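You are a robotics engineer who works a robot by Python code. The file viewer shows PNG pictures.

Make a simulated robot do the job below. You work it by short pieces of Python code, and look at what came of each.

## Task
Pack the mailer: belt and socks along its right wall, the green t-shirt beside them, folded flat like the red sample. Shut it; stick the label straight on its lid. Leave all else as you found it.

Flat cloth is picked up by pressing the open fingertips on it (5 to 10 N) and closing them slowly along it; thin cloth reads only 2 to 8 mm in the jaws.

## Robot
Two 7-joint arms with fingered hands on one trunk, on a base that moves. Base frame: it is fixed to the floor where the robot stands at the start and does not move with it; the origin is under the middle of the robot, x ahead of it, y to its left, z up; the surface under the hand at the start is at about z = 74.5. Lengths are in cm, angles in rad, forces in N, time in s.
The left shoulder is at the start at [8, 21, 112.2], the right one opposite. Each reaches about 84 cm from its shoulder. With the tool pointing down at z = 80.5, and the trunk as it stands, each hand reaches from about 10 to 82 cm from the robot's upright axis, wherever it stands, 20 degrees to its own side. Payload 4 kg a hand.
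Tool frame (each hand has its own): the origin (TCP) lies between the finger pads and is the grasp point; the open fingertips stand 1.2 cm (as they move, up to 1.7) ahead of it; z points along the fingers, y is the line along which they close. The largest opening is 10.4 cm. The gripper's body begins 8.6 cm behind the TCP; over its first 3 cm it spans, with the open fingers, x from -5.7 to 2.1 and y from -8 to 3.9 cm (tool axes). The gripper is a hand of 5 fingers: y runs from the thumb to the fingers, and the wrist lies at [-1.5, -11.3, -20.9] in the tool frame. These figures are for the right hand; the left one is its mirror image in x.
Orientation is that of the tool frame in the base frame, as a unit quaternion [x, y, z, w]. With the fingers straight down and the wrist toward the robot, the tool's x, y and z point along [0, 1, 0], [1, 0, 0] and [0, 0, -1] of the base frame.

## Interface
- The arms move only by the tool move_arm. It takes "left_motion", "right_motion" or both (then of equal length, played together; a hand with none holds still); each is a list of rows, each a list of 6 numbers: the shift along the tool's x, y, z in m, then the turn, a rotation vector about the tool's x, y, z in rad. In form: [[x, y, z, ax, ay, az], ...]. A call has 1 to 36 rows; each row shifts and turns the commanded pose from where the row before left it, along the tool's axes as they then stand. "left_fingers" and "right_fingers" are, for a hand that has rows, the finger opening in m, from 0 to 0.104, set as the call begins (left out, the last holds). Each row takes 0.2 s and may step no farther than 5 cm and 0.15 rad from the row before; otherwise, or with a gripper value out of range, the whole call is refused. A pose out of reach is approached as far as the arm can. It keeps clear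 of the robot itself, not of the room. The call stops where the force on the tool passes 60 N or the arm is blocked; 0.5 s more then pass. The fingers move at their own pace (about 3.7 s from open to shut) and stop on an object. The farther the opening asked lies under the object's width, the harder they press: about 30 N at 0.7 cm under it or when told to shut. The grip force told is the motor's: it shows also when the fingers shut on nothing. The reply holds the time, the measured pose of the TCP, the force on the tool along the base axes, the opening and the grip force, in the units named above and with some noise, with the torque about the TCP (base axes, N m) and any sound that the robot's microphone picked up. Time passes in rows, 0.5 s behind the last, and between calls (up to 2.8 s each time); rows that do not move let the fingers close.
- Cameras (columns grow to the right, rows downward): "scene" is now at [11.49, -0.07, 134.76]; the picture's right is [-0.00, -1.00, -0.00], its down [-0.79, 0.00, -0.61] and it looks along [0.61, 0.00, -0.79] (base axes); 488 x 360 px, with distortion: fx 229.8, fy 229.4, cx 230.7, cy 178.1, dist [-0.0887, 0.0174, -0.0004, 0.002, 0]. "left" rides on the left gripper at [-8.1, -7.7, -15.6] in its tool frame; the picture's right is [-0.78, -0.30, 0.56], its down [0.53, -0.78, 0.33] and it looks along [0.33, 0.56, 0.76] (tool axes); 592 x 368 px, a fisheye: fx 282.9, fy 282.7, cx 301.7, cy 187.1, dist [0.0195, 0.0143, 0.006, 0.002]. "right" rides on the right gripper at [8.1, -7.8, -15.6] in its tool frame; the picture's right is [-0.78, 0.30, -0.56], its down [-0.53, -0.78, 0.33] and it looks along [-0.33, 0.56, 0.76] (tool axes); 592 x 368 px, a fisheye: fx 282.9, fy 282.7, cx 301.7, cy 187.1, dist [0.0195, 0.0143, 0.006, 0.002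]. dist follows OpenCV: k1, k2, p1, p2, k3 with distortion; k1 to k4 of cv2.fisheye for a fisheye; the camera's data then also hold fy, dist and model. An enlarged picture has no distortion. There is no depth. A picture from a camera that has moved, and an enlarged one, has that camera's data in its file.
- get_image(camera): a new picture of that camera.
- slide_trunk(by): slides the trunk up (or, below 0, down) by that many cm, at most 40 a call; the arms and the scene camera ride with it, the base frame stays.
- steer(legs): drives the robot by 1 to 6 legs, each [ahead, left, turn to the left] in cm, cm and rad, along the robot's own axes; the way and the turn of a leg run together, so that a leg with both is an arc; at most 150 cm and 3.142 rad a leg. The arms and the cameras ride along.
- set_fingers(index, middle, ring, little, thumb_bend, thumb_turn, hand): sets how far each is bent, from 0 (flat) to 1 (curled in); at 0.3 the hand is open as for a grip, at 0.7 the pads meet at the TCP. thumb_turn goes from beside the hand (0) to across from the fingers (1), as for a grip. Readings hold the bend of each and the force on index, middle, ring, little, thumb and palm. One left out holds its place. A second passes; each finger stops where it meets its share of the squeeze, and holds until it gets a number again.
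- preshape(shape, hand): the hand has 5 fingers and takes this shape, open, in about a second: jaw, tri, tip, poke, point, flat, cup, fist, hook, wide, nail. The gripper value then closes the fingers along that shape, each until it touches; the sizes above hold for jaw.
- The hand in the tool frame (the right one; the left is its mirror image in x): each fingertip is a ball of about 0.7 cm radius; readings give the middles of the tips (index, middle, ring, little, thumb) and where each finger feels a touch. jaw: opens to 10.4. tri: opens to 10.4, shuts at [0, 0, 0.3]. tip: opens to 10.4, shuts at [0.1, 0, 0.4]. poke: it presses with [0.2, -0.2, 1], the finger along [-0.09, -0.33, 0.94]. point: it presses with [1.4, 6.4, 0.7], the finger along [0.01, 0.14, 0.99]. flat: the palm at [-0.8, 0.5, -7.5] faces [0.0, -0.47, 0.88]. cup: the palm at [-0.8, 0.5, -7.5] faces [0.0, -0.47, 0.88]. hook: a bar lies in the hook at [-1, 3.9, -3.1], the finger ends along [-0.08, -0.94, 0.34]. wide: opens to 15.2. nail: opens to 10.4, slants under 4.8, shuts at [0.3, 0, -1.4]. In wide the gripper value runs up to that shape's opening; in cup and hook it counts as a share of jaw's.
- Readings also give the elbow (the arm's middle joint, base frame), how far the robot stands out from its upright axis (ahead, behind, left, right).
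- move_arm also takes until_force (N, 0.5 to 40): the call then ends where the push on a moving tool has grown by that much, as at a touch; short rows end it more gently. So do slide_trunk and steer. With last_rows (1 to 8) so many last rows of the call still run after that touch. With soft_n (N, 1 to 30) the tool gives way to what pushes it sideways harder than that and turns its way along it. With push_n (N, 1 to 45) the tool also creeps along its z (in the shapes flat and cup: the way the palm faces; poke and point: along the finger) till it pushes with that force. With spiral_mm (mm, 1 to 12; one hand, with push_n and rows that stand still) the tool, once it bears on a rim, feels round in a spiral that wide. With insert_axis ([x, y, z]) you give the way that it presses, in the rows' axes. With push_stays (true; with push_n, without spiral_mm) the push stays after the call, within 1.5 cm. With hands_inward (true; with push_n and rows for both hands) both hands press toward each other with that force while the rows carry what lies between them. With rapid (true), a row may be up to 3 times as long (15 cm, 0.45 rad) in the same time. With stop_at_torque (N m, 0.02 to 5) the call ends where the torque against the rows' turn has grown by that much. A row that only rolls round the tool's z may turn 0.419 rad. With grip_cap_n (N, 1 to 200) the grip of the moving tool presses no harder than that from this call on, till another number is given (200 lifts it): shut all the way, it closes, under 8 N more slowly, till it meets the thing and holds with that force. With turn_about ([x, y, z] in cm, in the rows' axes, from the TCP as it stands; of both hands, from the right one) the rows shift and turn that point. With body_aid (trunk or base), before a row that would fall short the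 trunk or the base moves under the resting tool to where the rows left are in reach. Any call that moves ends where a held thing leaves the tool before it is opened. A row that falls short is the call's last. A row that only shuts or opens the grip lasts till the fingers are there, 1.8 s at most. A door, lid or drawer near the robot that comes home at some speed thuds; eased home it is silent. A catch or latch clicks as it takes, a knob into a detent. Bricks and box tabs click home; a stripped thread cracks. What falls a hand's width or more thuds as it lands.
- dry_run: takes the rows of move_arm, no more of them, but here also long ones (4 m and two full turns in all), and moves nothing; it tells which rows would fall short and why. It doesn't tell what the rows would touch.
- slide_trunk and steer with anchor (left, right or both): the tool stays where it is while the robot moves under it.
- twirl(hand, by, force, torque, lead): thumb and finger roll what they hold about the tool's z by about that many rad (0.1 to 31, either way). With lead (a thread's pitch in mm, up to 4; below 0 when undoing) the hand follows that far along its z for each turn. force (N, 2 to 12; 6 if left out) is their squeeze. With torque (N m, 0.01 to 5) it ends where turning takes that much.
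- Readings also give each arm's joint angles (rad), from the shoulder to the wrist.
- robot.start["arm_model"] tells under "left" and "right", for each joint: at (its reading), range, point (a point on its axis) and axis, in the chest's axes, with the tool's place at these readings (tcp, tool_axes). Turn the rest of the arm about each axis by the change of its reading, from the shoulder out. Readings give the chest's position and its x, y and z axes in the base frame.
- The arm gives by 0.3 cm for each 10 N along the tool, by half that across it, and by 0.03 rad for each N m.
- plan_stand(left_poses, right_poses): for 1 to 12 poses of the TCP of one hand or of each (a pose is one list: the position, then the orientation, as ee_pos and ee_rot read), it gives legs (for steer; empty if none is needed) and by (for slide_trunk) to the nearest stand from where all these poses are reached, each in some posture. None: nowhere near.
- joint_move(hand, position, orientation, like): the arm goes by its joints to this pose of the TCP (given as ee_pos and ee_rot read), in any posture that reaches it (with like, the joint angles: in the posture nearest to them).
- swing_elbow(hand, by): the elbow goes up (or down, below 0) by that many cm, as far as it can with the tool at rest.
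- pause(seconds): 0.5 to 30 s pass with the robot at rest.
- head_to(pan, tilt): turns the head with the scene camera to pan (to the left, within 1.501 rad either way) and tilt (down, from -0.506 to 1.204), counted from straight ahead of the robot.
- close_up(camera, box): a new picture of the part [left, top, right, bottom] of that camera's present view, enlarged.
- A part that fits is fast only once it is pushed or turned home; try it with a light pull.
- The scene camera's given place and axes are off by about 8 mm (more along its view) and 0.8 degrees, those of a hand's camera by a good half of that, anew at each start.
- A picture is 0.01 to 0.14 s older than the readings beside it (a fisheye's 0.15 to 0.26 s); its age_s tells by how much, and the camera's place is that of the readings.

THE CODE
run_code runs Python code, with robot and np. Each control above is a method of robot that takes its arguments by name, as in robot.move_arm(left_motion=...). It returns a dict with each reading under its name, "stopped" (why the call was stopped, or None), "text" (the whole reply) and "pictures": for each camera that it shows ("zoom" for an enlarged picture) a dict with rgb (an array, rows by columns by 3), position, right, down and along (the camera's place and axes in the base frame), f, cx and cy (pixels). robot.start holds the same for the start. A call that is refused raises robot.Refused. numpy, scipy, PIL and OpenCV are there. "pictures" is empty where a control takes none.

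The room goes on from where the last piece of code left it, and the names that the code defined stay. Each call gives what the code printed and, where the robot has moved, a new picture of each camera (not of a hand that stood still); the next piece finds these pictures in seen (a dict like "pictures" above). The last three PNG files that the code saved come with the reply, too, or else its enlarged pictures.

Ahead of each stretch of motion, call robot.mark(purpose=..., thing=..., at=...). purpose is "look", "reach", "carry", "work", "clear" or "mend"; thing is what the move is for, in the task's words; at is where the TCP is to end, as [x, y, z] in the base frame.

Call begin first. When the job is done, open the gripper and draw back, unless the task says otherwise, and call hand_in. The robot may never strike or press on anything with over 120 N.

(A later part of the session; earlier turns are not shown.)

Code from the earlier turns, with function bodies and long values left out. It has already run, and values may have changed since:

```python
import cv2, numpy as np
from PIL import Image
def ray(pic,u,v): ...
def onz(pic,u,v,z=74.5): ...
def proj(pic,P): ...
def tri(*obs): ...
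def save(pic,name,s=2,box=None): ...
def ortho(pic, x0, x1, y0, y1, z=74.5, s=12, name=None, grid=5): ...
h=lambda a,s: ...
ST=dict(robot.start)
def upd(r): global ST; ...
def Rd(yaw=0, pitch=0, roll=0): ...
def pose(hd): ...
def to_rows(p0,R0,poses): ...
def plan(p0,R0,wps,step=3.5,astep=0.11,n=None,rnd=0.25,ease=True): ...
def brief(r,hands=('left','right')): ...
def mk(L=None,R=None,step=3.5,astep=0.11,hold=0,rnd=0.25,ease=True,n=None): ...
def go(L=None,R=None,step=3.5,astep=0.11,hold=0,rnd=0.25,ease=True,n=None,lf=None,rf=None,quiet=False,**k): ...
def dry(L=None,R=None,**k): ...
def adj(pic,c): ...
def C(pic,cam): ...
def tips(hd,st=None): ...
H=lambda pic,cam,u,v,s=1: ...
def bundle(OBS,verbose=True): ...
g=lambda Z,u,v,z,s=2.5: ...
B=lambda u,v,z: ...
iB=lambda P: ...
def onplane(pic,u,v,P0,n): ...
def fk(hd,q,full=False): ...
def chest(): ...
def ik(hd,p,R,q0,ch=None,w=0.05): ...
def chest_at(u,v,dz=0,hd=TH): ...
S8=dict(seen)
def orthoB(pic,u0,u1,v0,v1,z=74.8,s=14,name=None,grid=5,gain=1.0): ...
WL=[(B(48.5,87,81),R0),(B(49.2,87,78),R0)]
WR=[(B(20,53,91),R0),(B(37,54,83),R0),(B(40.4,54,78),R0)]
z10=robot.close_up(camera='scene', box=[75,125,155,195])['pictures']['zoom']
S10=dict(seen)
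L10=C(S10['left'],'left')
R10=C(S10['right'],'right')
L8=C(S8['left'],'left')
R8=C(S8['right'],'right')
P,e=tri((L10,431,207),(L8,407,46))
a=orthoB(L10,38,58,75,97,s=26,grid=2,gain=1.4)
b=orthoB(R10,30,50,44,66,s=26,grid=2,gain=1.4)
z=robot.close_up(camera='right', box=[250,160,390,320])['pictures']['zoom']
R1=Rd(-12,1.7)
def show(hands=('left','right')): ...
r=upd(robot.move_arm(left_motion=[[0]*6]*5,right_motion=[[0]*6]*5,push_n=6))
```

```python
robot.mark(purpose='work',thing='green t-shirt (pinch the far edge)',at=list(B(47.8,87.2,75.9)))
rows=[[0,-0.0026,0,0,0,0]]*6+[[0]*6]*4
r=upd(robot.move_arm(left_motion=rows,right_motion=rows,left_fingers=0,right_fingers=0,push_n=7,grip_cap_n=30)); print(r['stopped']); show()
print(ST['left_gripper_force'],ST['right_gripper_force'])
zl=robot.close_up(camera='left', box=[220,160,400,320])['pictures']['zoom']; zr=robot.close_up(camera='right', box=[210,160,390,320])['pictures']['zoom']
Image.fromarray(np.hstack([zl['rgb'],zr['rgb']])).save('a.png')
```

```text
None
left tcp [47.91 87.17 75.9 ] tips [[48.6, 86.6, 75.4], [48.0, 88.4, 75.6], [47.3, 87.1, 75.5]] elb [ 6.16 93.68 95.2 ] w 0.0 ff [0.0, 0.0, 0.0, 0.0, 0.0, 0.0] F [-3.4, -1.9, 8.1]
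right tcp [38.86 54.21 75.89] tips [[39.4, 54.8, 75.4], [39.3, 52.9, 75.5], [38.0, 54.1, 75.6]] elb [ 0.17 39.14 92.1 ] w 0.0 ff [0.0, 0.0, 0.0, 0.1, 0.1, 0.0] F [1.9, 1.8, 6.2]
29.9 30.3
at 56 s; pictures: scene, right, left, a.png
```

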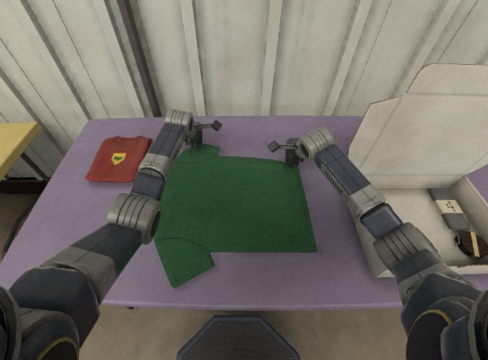

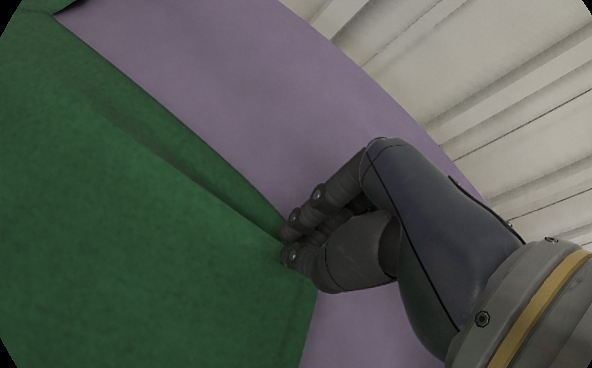

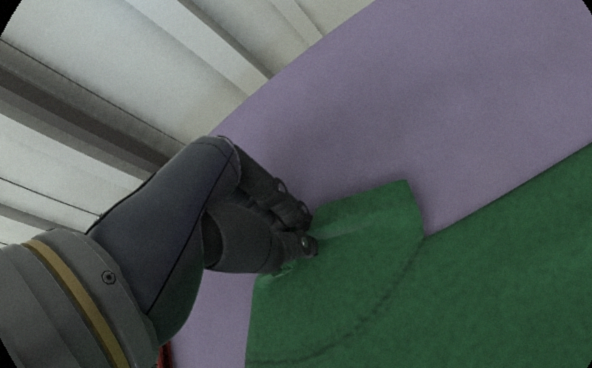

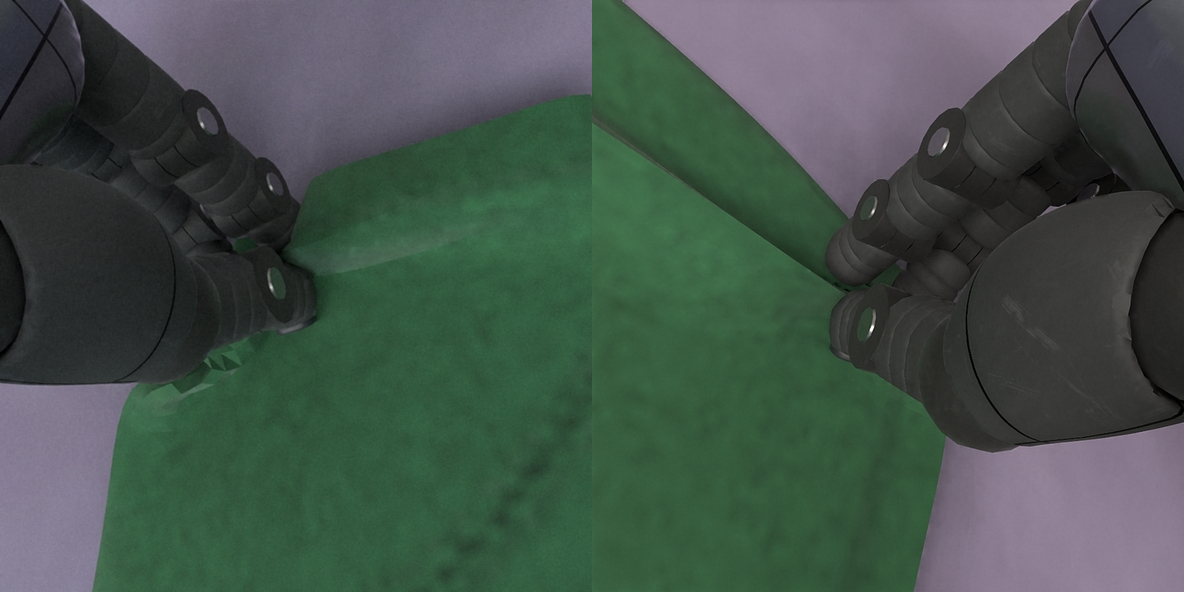

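```python
robot.mark(purpose='work',thing='green t-shirt (fold the far side in)',at=list(B(22,87.2,78)))
r=go(L=[(B(47,87.2,79.5),Rd(-12,3)),(B(43.5,87.2,84),Rd(-12,9))],R=[(B(38.6,54.2,77.6),Rd(-12,3)),(B(37.3,54.2,79.3),Rd(-12,9))],step=1.6,quiet=True); print(r['stopped']); show()
zl=robot.close_up(camera='left', box=[220,160,400,320])['pictures']['zoom']; zr=robot.close_up(camera='right', box=[210,160,390,320])['pictures']['zoom']
Image.fromarray(np.hstack([zl['rgb'],zr['rgb']])).save('a.png')
z=robot.close_up(camera='scene', box=[140,110,330,260])['pictures']['zoom']; save(z,'b.png',2)
```

```text
None
left tcp [43.46 87.22 83.55] tips [[44.4, 86.6, 83.1], [43.6, 88.5, 83.2], [42.9, 87.2, 83.0]] elb [ 2.08 95.06 90.4 ] w 0.0 ff [0.1, 0.0, 0.1, 0.0, 0.0, 0.1] F [-2.4, -1.6, 0.8]
right tcp [37.29 54.16 78.8 ] tips [[37.7, 54.7, 78.4], [37.7, 52.9, 78.4], [36.5, 54.1, 78.4]] elb [-2.61 38.24 90.4 ] w 0.0 ff [0.1, 0.0, 0.0, 0.0, 0.0, 0.0] F [0.7, -0.3, -3.7]
at 59 s; pictures: scene, right, left, a.png, b.png
```

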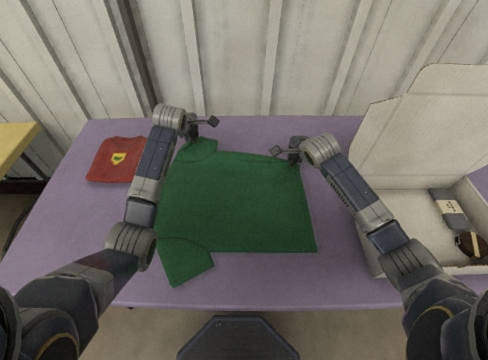

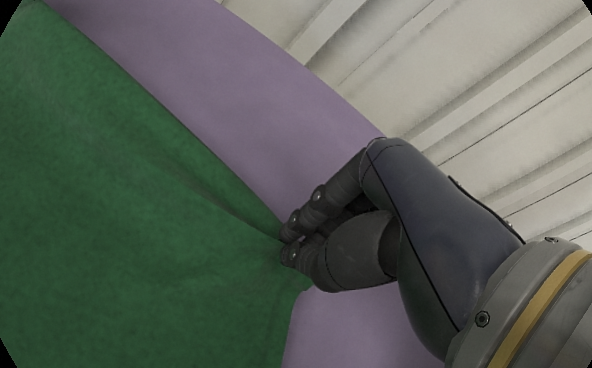

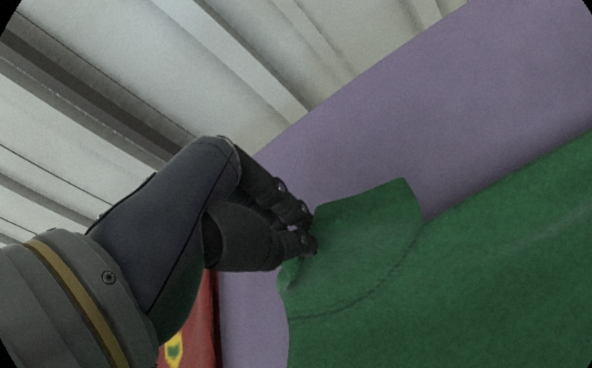

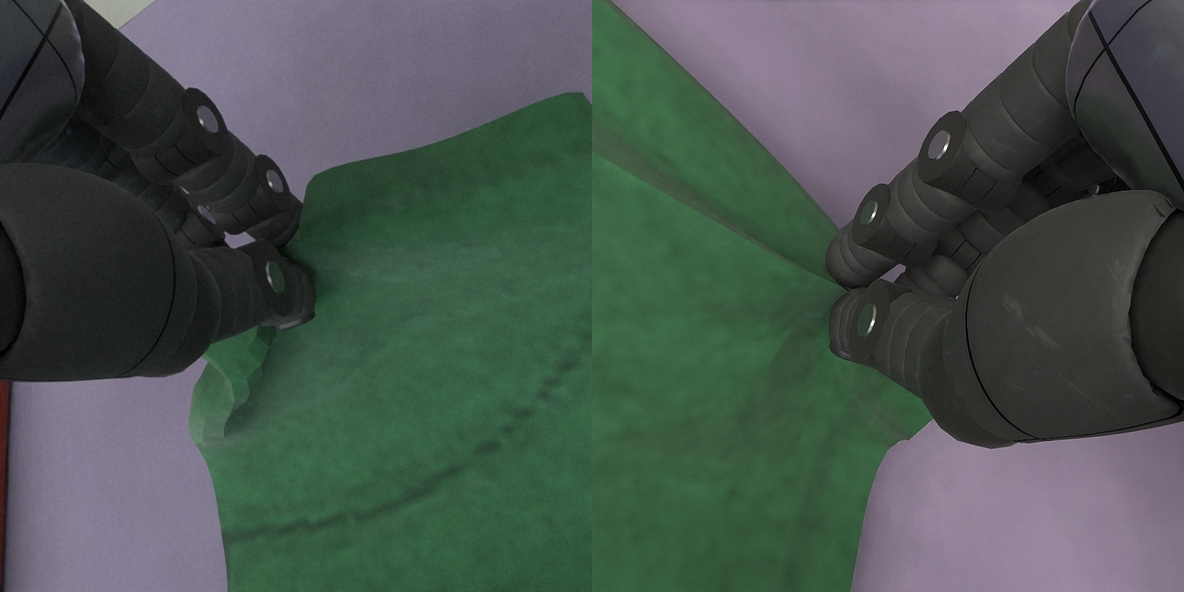

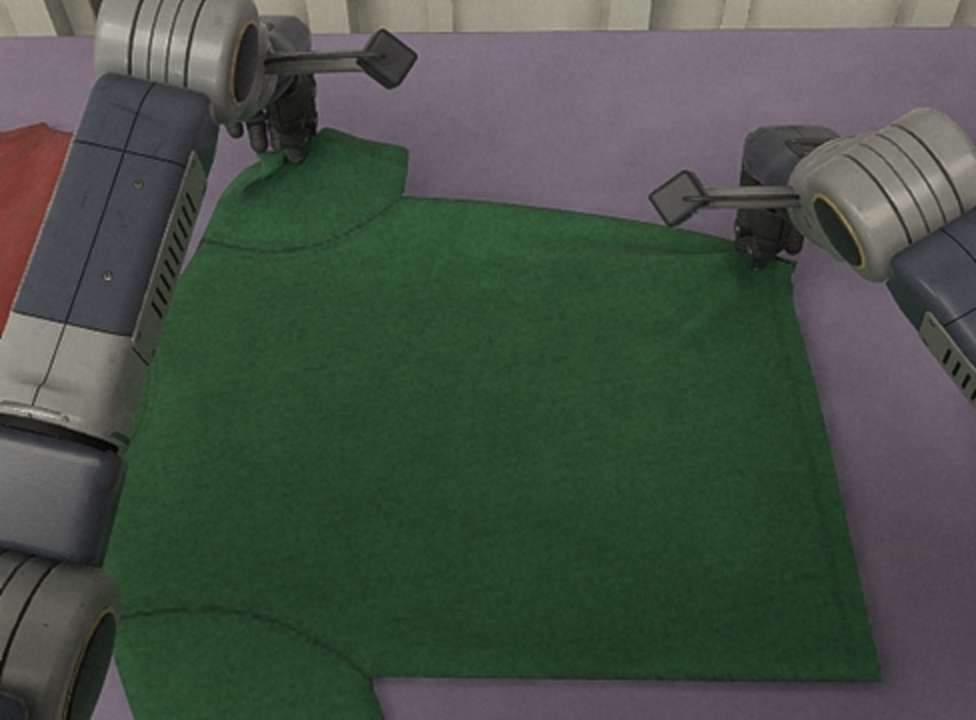

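```python
WL=[(B(36,87.2,87),Rd(-12,20)),(B(28,87.2,84.5),Rd(-12,32)),(B(22.5,87.2,79),Rd(-12,40))]
WR=[(B(35,54,80),Rd(-12,20)),(B(32.5,54,79.5),Rd(-12,32)),(B(30.5,54,78.3),Rd(-12,40))]
dry(L=WL,R=WR,step=2)
r=go(L=WL,R=WR,step=2,astep=0.06,quiet=True); print(r['stopped']); show()
z=robot.close_up(camera='scene', box=[140,120,330,270])['pictures']['zoom']; save(z,'b.png',2)
orthoB(C(seen['scene'] if 0 else z,'scene'),0,50,45,105,z=75,s=16,name='a.png',gain=1.4)
```

```text
every row is in reach
left fingertips at the last pose, as now bent (base frame): [[90.8, 65.4, 79.0], [90.5, 67.4, 78.7], [90.5, 68.8, 78.8], [90.2, 70.5, 79.9], [89.8, 66.2, 78.2]]
right fingertips at the last pose, as now bent (base frame): [[91.6, 32.6, 78.2], [91.1, 30.7, 78.1], [90.3, 29.5, 78.3], [89.4, 28.1, 79.4], [90.3, 32.1, 77.5]]
None
left tcp [22.47 87.18 78.89] tips [[23.5, 86.5, 79.0], [22.7, 88.4, 78.7], [22.3, 87.2, 78.2]] elb [-29.52  92.23  84.09] w 0.0 ff [0.0, 0.0, 0.0, 0.0, 0.0, 0.1] F [-4.2, -1.4, 2.5]
right tcp [30.48 54.05 78.29] tips [[30.9, 54.9, 78.1], [31.1, 52.8, 78.2], [30.2, 53.8, 78.1]] elb [-21.4  55.   82.4] w 0.0 ff [0.0, 0.1, 0.1, 0.0, 0.0, 0.1] F [1.3, 1.2, -0.9]
at 62 s; pictures: scene, right, left, b.png, a.png
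```

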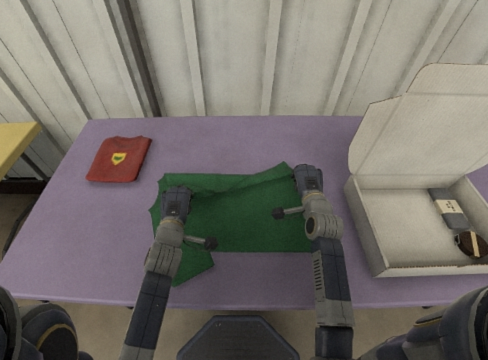

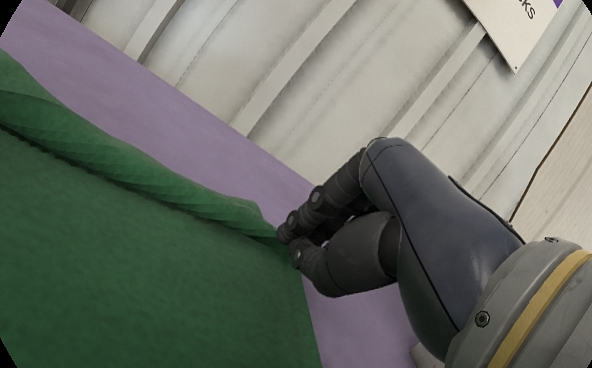

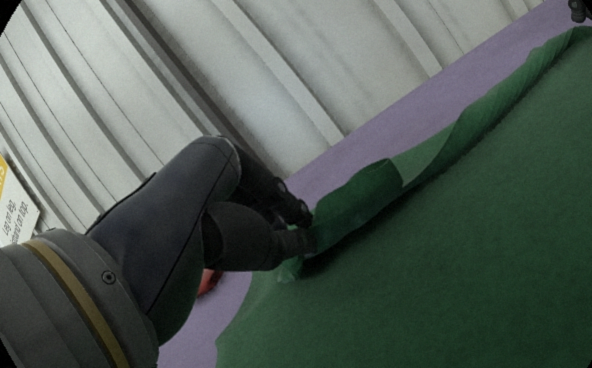

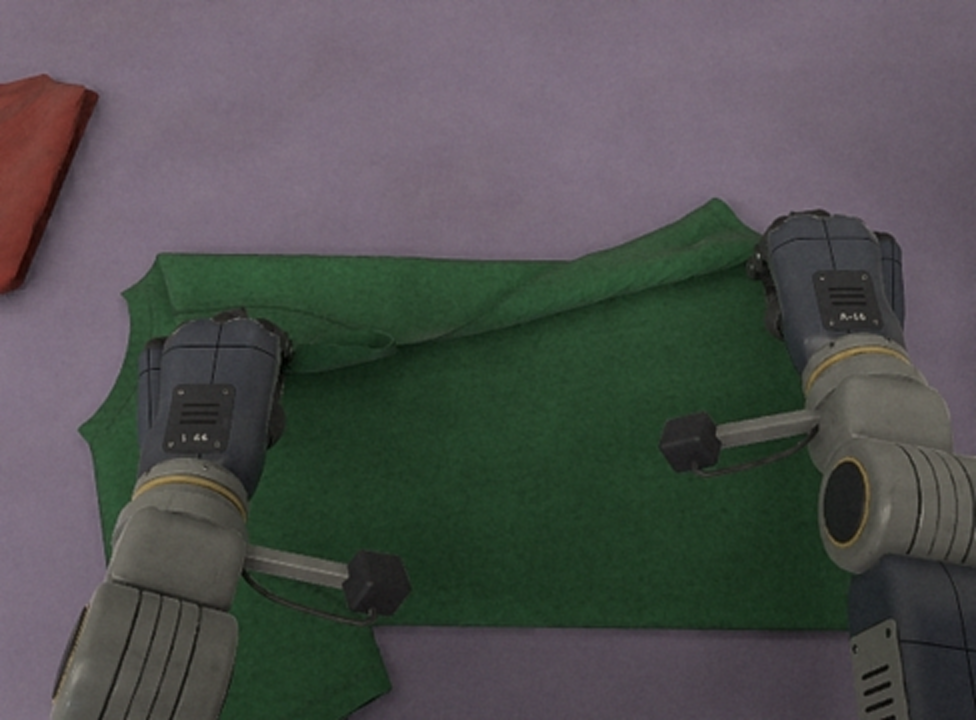

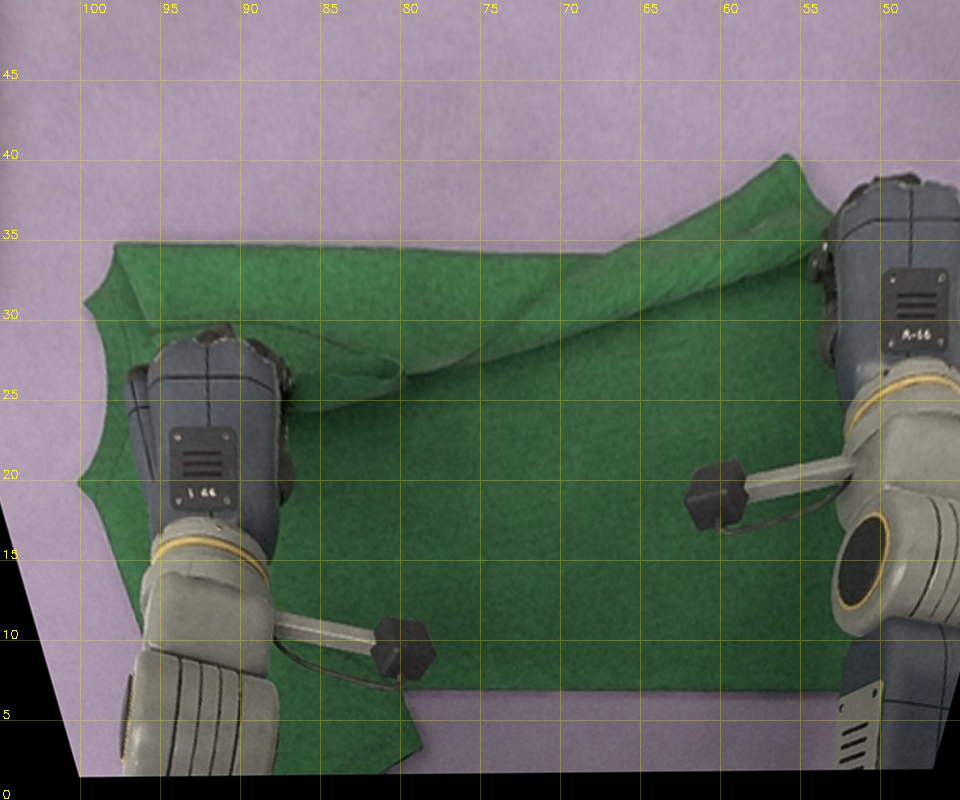

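```python
zr=robot.close_up(camera='right', box=[130,130,350,300])['pictures']['zoom']; save(zr,'a.png',1.6)
zl=robot.close_up(camera='left', box=[230,110,470,310])['pictures']['zoom']; save(zl,'b.png',1.6)
z=robot.close_up(camera='scene', box=[245,145,325,205])['pictures']['zoom']; save(z,'c.png',2)
```

```text
at 62 s; pictures: a.png, b.png, c.png
```

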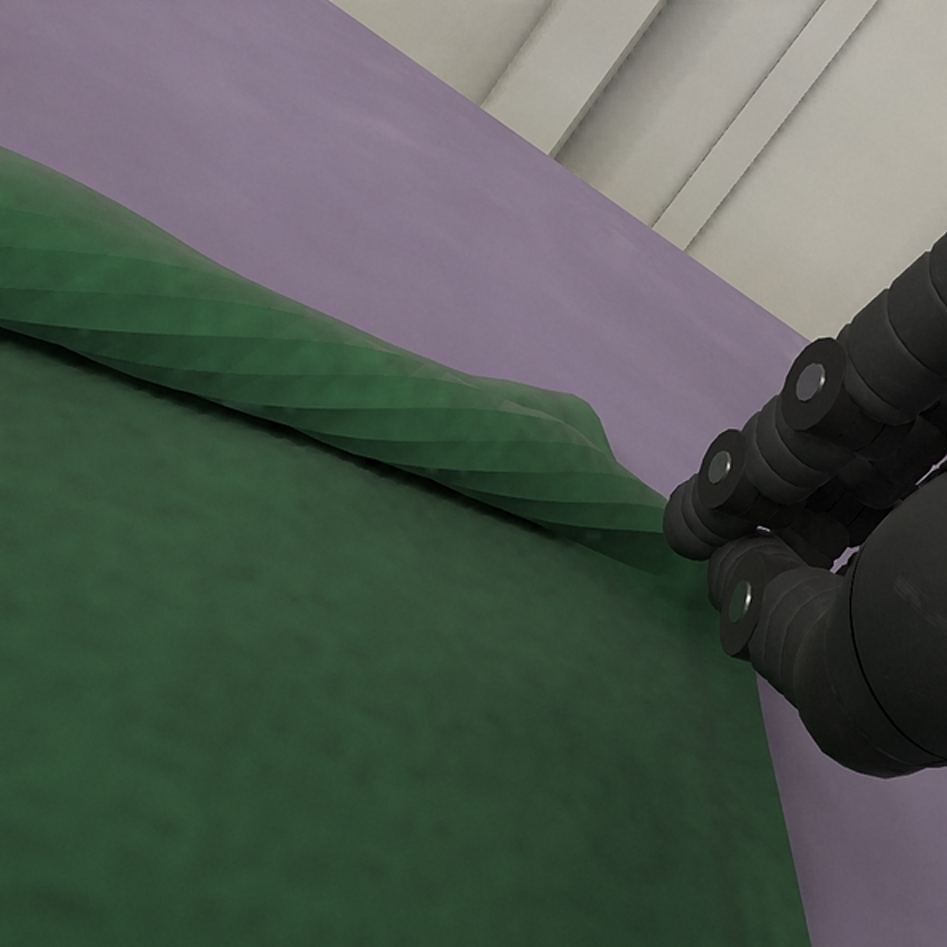

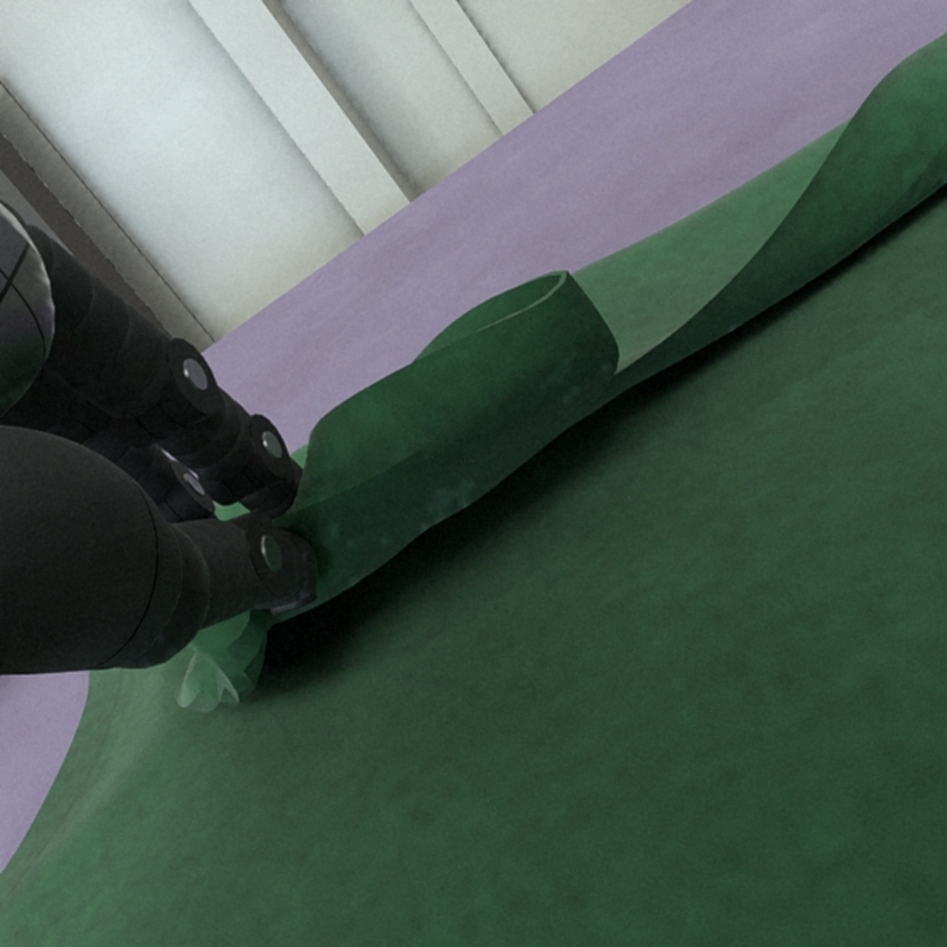

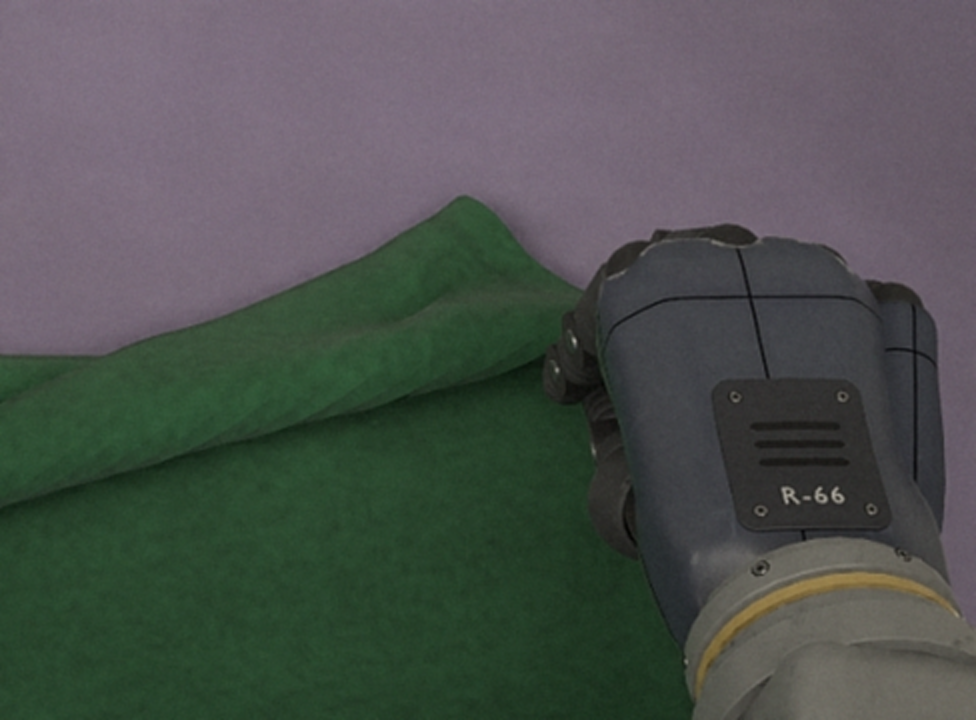

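```python
R40=Rd(-12,40)
r=go(L=[(B(22.0,87.2,77.4),R40)],R=[(B(30.2,54,77.4),R40)],step=0.8,quiet=True); print(r['stopped'])
robot.mark(purpose='clear',thing='green t-shirt (far sleeve)',at=list(B(18,85,85)))
r=go(L=[(B(21.7,87.2,77.9),R40)],lf=3.0,n=2,hold=2,quiet=True)
r=go(L=[(B(18,87,79.5),R40),(B(17,86,85),Rd(-25,25))],step=2,quiet=True); print(r['stopped']); show()
def look(box=[140,120,330,270],name='b.png',zz=75,rng=(0,50,45,105)):
    z=robot.close_up(camera='scene', box=box)['pictures']['zoom']; save(z,name,2)
    orthoB(C(z,'scene'),*rng,z=zz,s=16,name='a.png',gain=1.5); return C(z,'scene')
look()
```

```text
None
None
left tcp [16.95 85.98 85.08] tips [[19.0, 84.9, 85.7], [19.4, 86.5, 85.8], [15.1, 86.4, 83.8]] elb [-26.6  95.3  83.2] w 3.25 ff [0.1, 0.0, 0.1, 0.0, 0.1, 0.0] F [-4.1, -3.3, 2.6]
right tcp [30.21 53.96 77.46] tips [[30.6, 54.8, 77.3], [30.7, 52.8, 77.3], [29.9, 53.6, 77.2]] elb [-21.68  55.35  82.5 ] w 0.0 ff [0.1, 0.0, 0.1, 0.0, 0.0, 0.0] F [1.5, 1.5, -1.6]
at 67 s; pictures: scene, right, left, b.png, a.png
```

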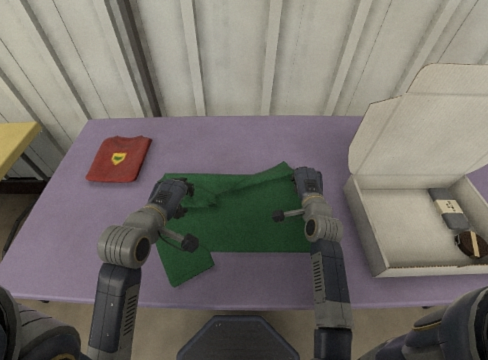

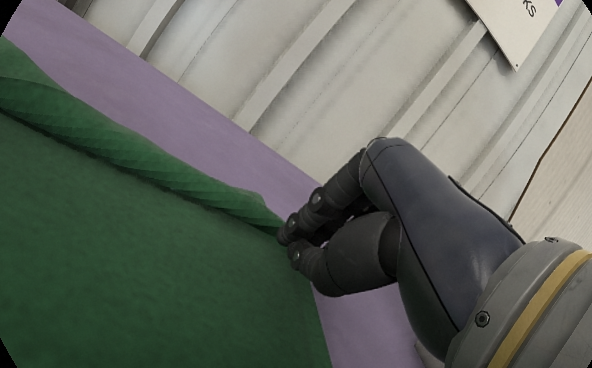

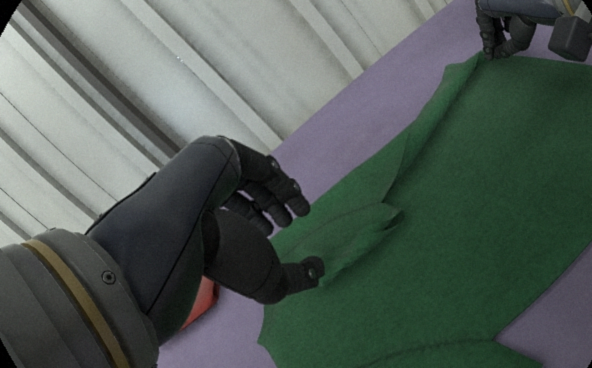

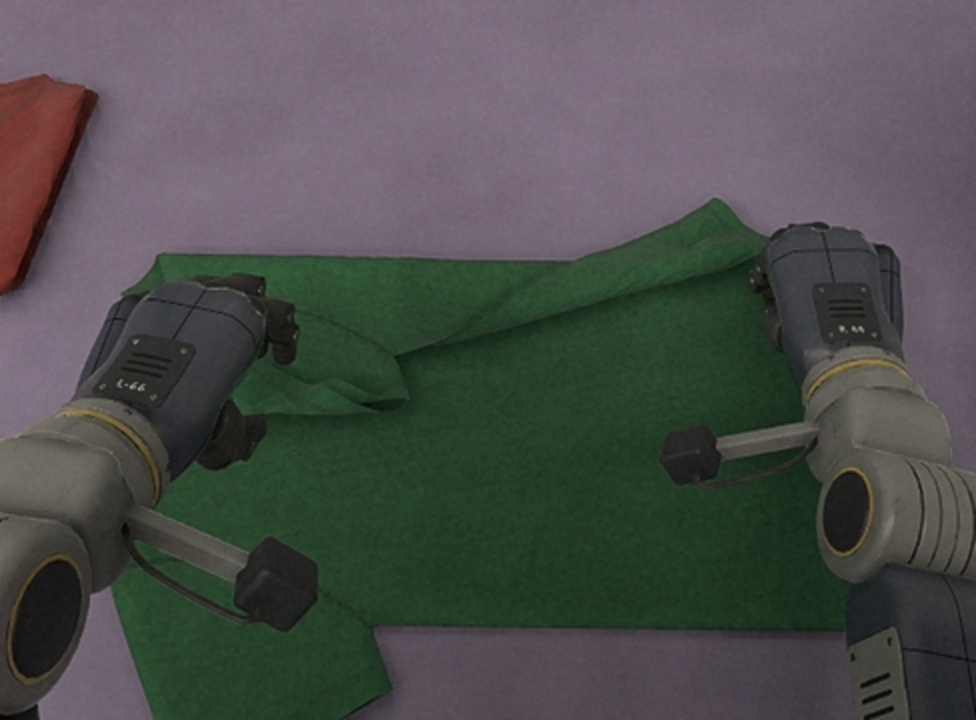

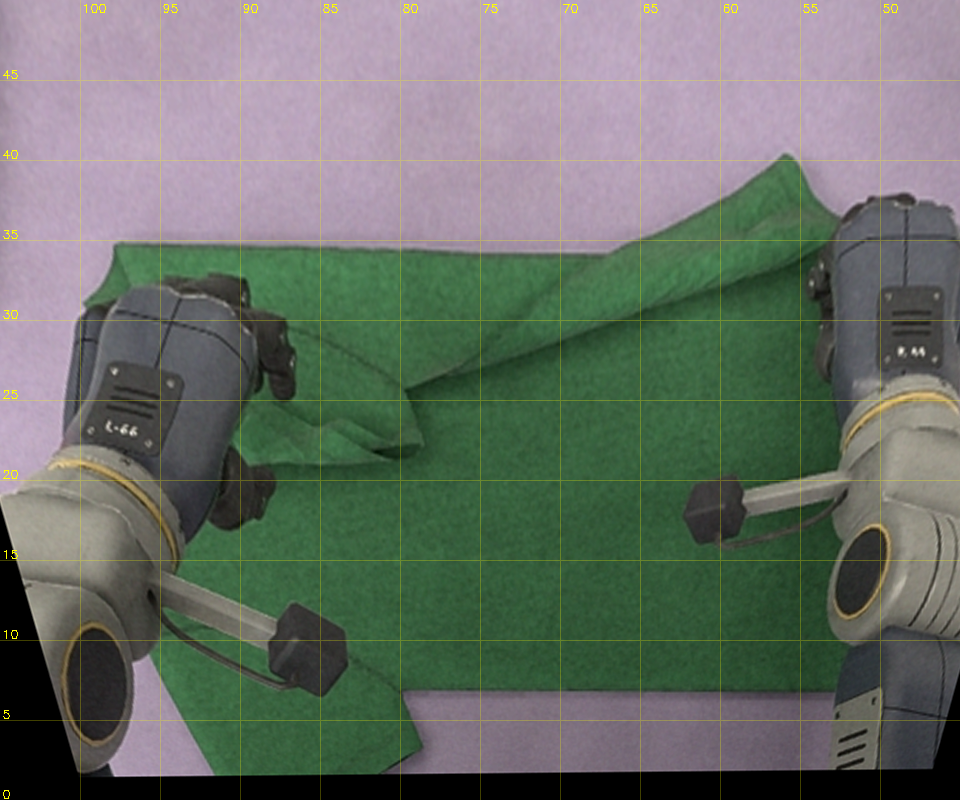

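```python
S11=dict(seen)
zl=robot.close_up(camera='left', box=[380,20,540,180])['pictures']['zoom']; save(zl,'a.png',1.6)
zl2=robot.close_up(camera='left', box=[270,170,430,310])['pictures']['zoom']; save(zl2,'b.png',1.6)
zs=robot.close_up(camera='scene', box=[225,145,315,215])['pictures']['zoom']; save(zs,'c.png',2)
```

```text
at 67 s; pictures: a.png, b.png, c.png
```

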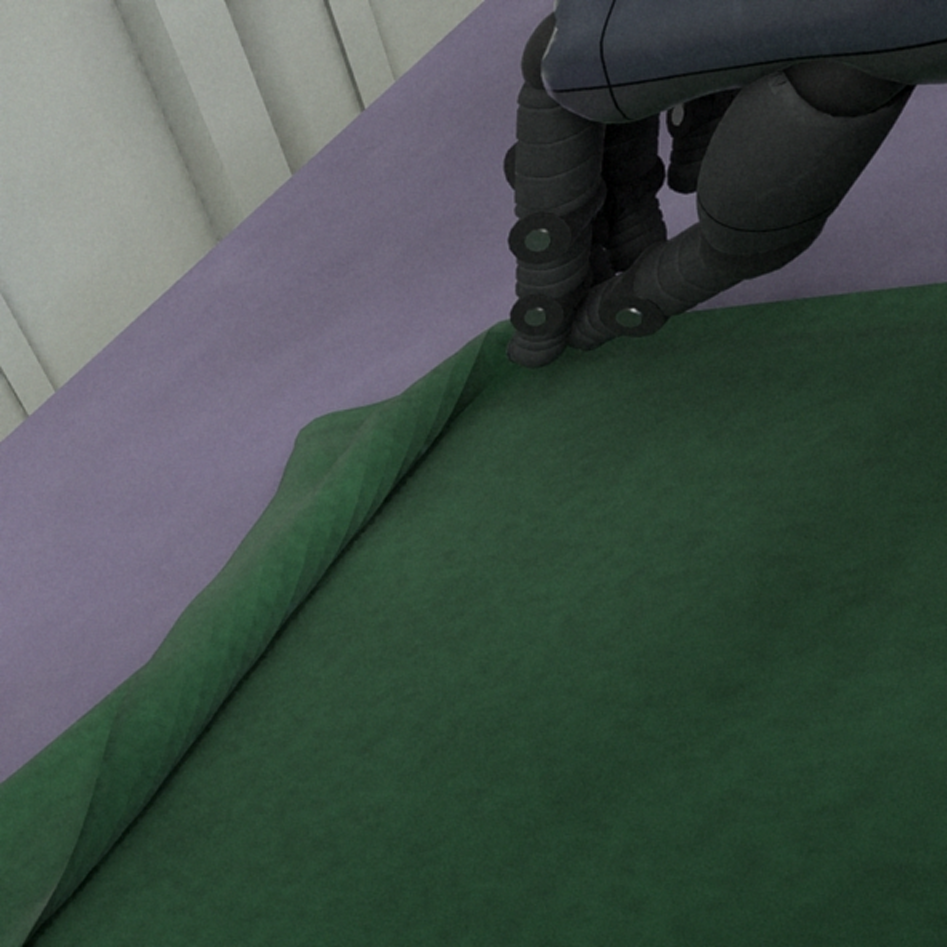

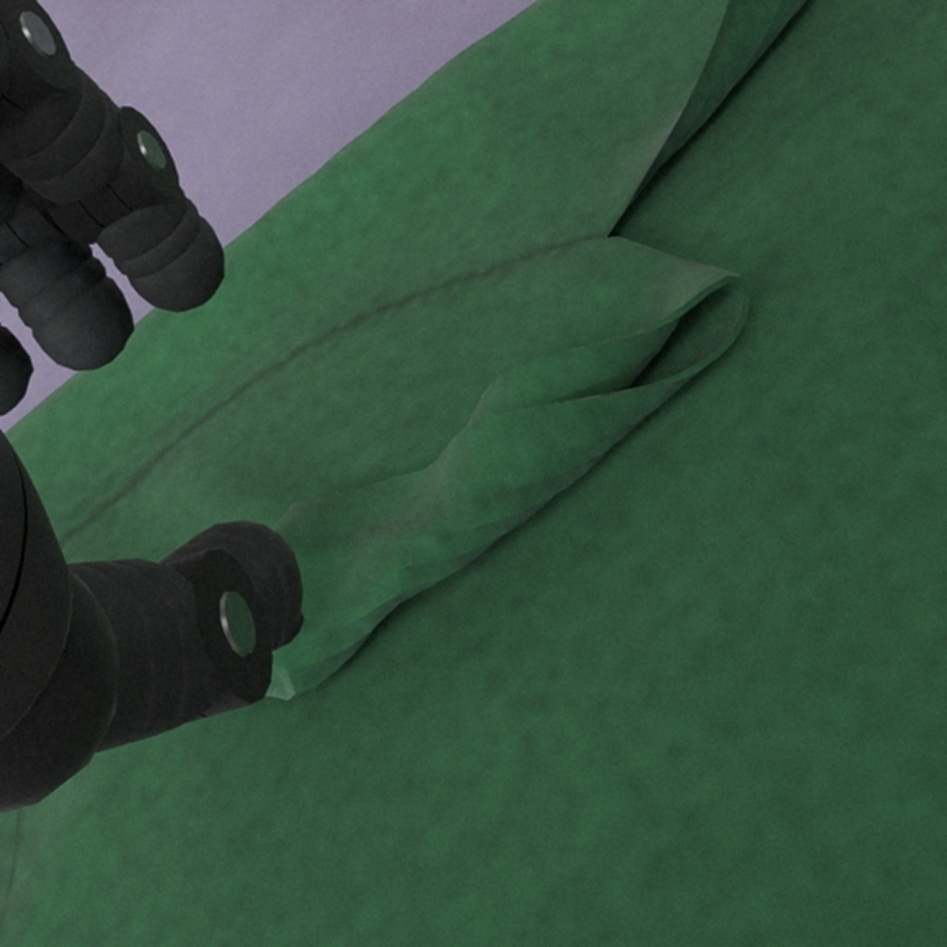

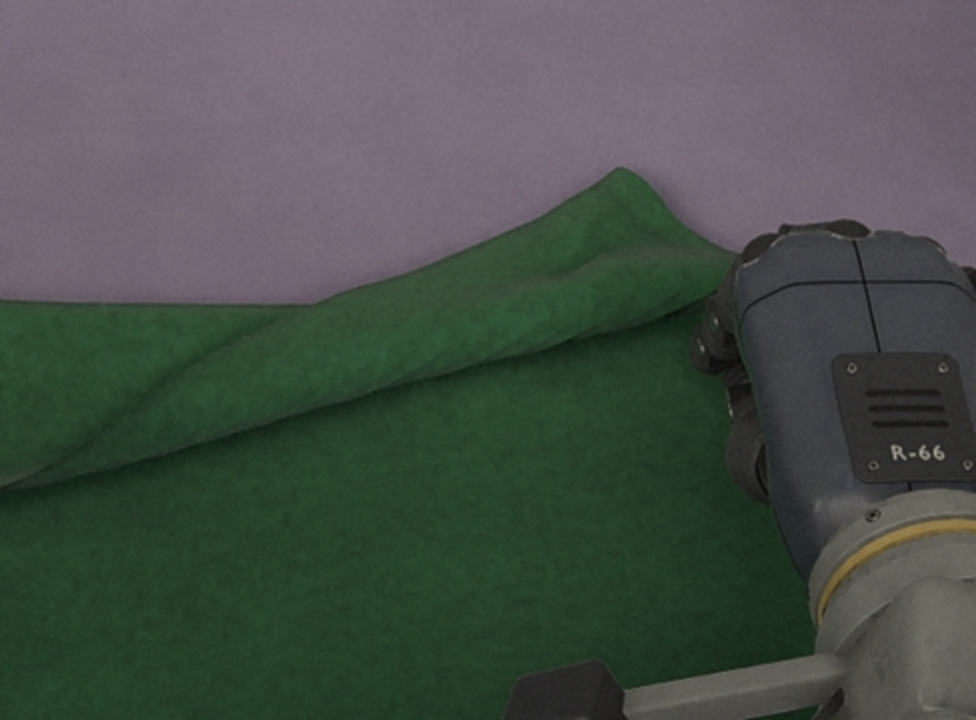

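```python
robot.mark(purpose='mend',thing='green t-shirt (far hem corner slipped)',at=list(B(10,50,88)))
WR=[(B(27,53,82),Rd(-12,35)),(B(13,49,89),Rd(-12,12))]
WL=[(B(27,76,88),Rd(-50,8))]
dry(L=WL,R=WR)
r=go(L=WL,R=WR,lf=5.5,rf=5.5,quiet=True); print(r['stopped']); show()
Zs=look()
```

```text
every row is in reach
left fingertips at the last pose, as now bent (base frame): [[93.1, 52.2, 87.8], [94.4, 53.2, 87.8], [95.7, 54.4, 88.1], [96.8, 55.4, 89.4], [90.7, 56.0, 87.3]]
right fingertips at the last pose, as now bent (base frame): [[73.1, 31.6, 88.5], [72.8, 29.6, 88.5], [72.5, 28.1, 89.0], [72.1, 26.7, 90.2], [72.2, 30.7, 88.8]]
None
left tcp [27.14 75.97 87.87] tips [[29.4, 73.3, 87.9], [30.5, 74.7, 88.0], [24.4, 78.1, 87.0]] elb [-4.42 89.59 86.  ] w 5.34 ff [0.1, 0.0, 0.0, 0.0, 0.0, 0.0] F [-2.7, 0.3, 0.8]
right tcp [12.92 48.89 88.91] tips [[16.3, 49.5, 89.2], [16.4, 47.8, 89.2], [9.5, 48.8, 87.9]] elb [-19.69  49.33  82.2 ] w 5.48 ff [0.0, 0.0, 0.0, 0.0, 0.0, 0.0] F [2.1, 1.2, 0.4]
at 70 s; pictures: scene, right, left, b.png, a.png
```

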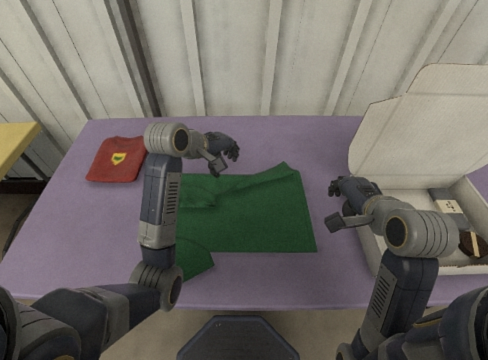

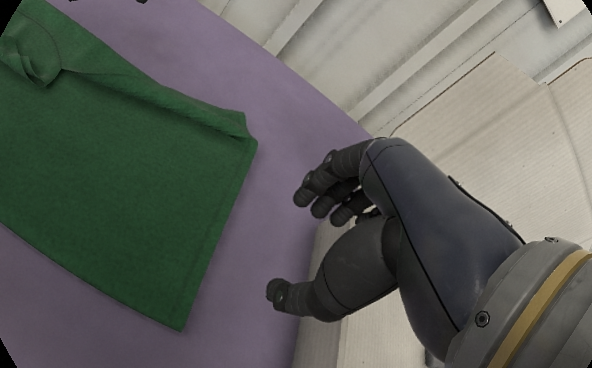

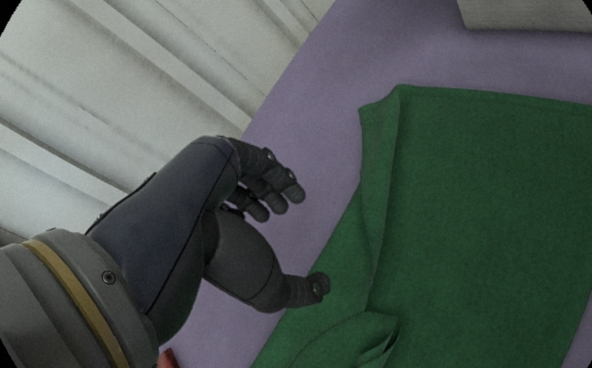

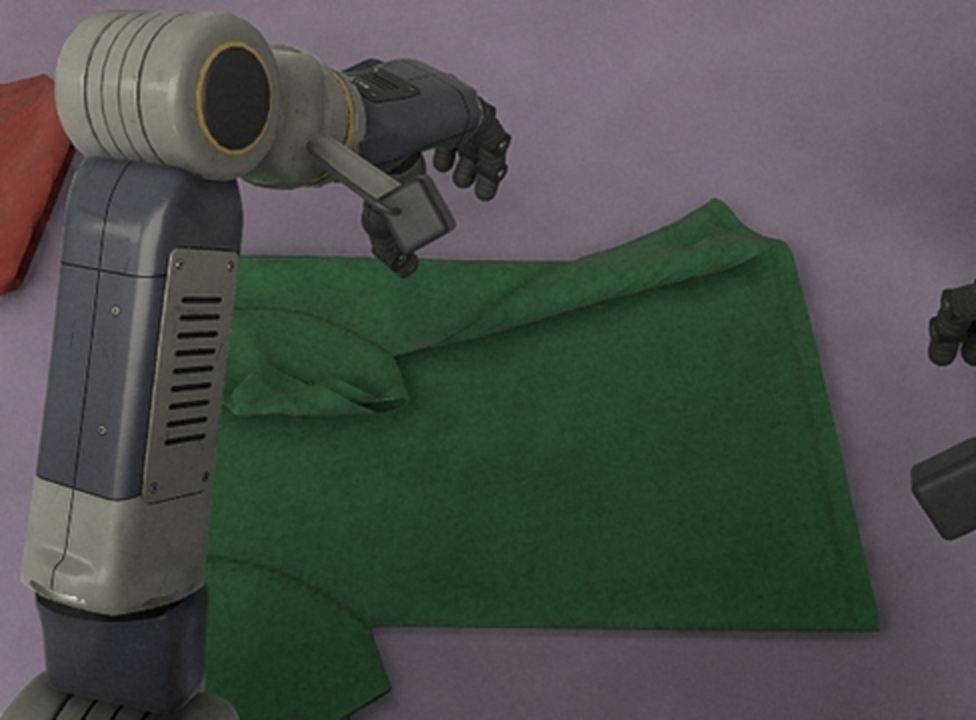

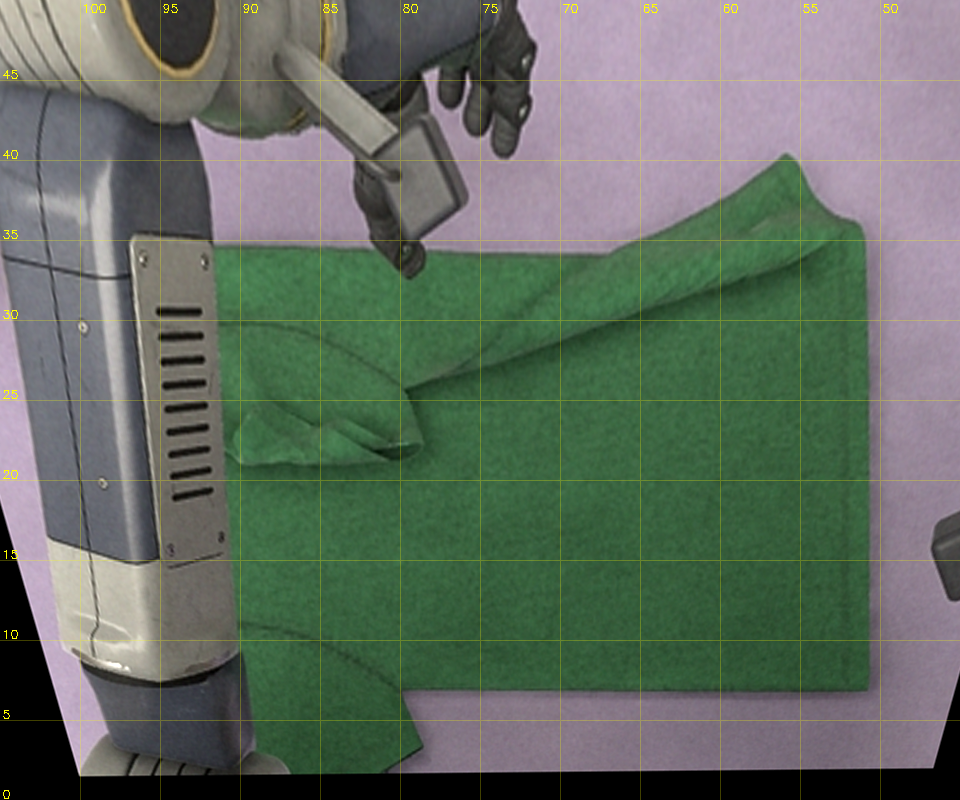

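```python
S12=dict(seen); L12=C(S12['left'],'left'); R12=C(S12['right'],'right')
zl=robot.close_up(camera='left', box=[320,70,440,230])['pictures']['zoom']; save(zl,'a.png',1.6)
zr=robot.close_up(camera='right', box=[140,60,280,180])['pictures']['zoom']; save(zr,'b.png',1.6)
print(iB(tri((L12,359,108),(R12,244,112),(Zs,h(716,2),h(199,2)))[0]), iB(tri((L12,399,85),(R12,257,143),(Zs,h(788,2),h(242,2)))[0]))
print(iB(tri((L12,367,311),(R12,62,69),(Zs,h(395,2),h(356,2)))[0]))
orthoB(L12,20,46,46,82,z=75,s=26,grid=2,gain=1.6,name='c.png')
```

```text
[40.59 55.67 74.96] [35.4  51.33 75.58]
[25.76 79.54 75.14]
at 70 s; pictures: a.png, b.png, c.png
```

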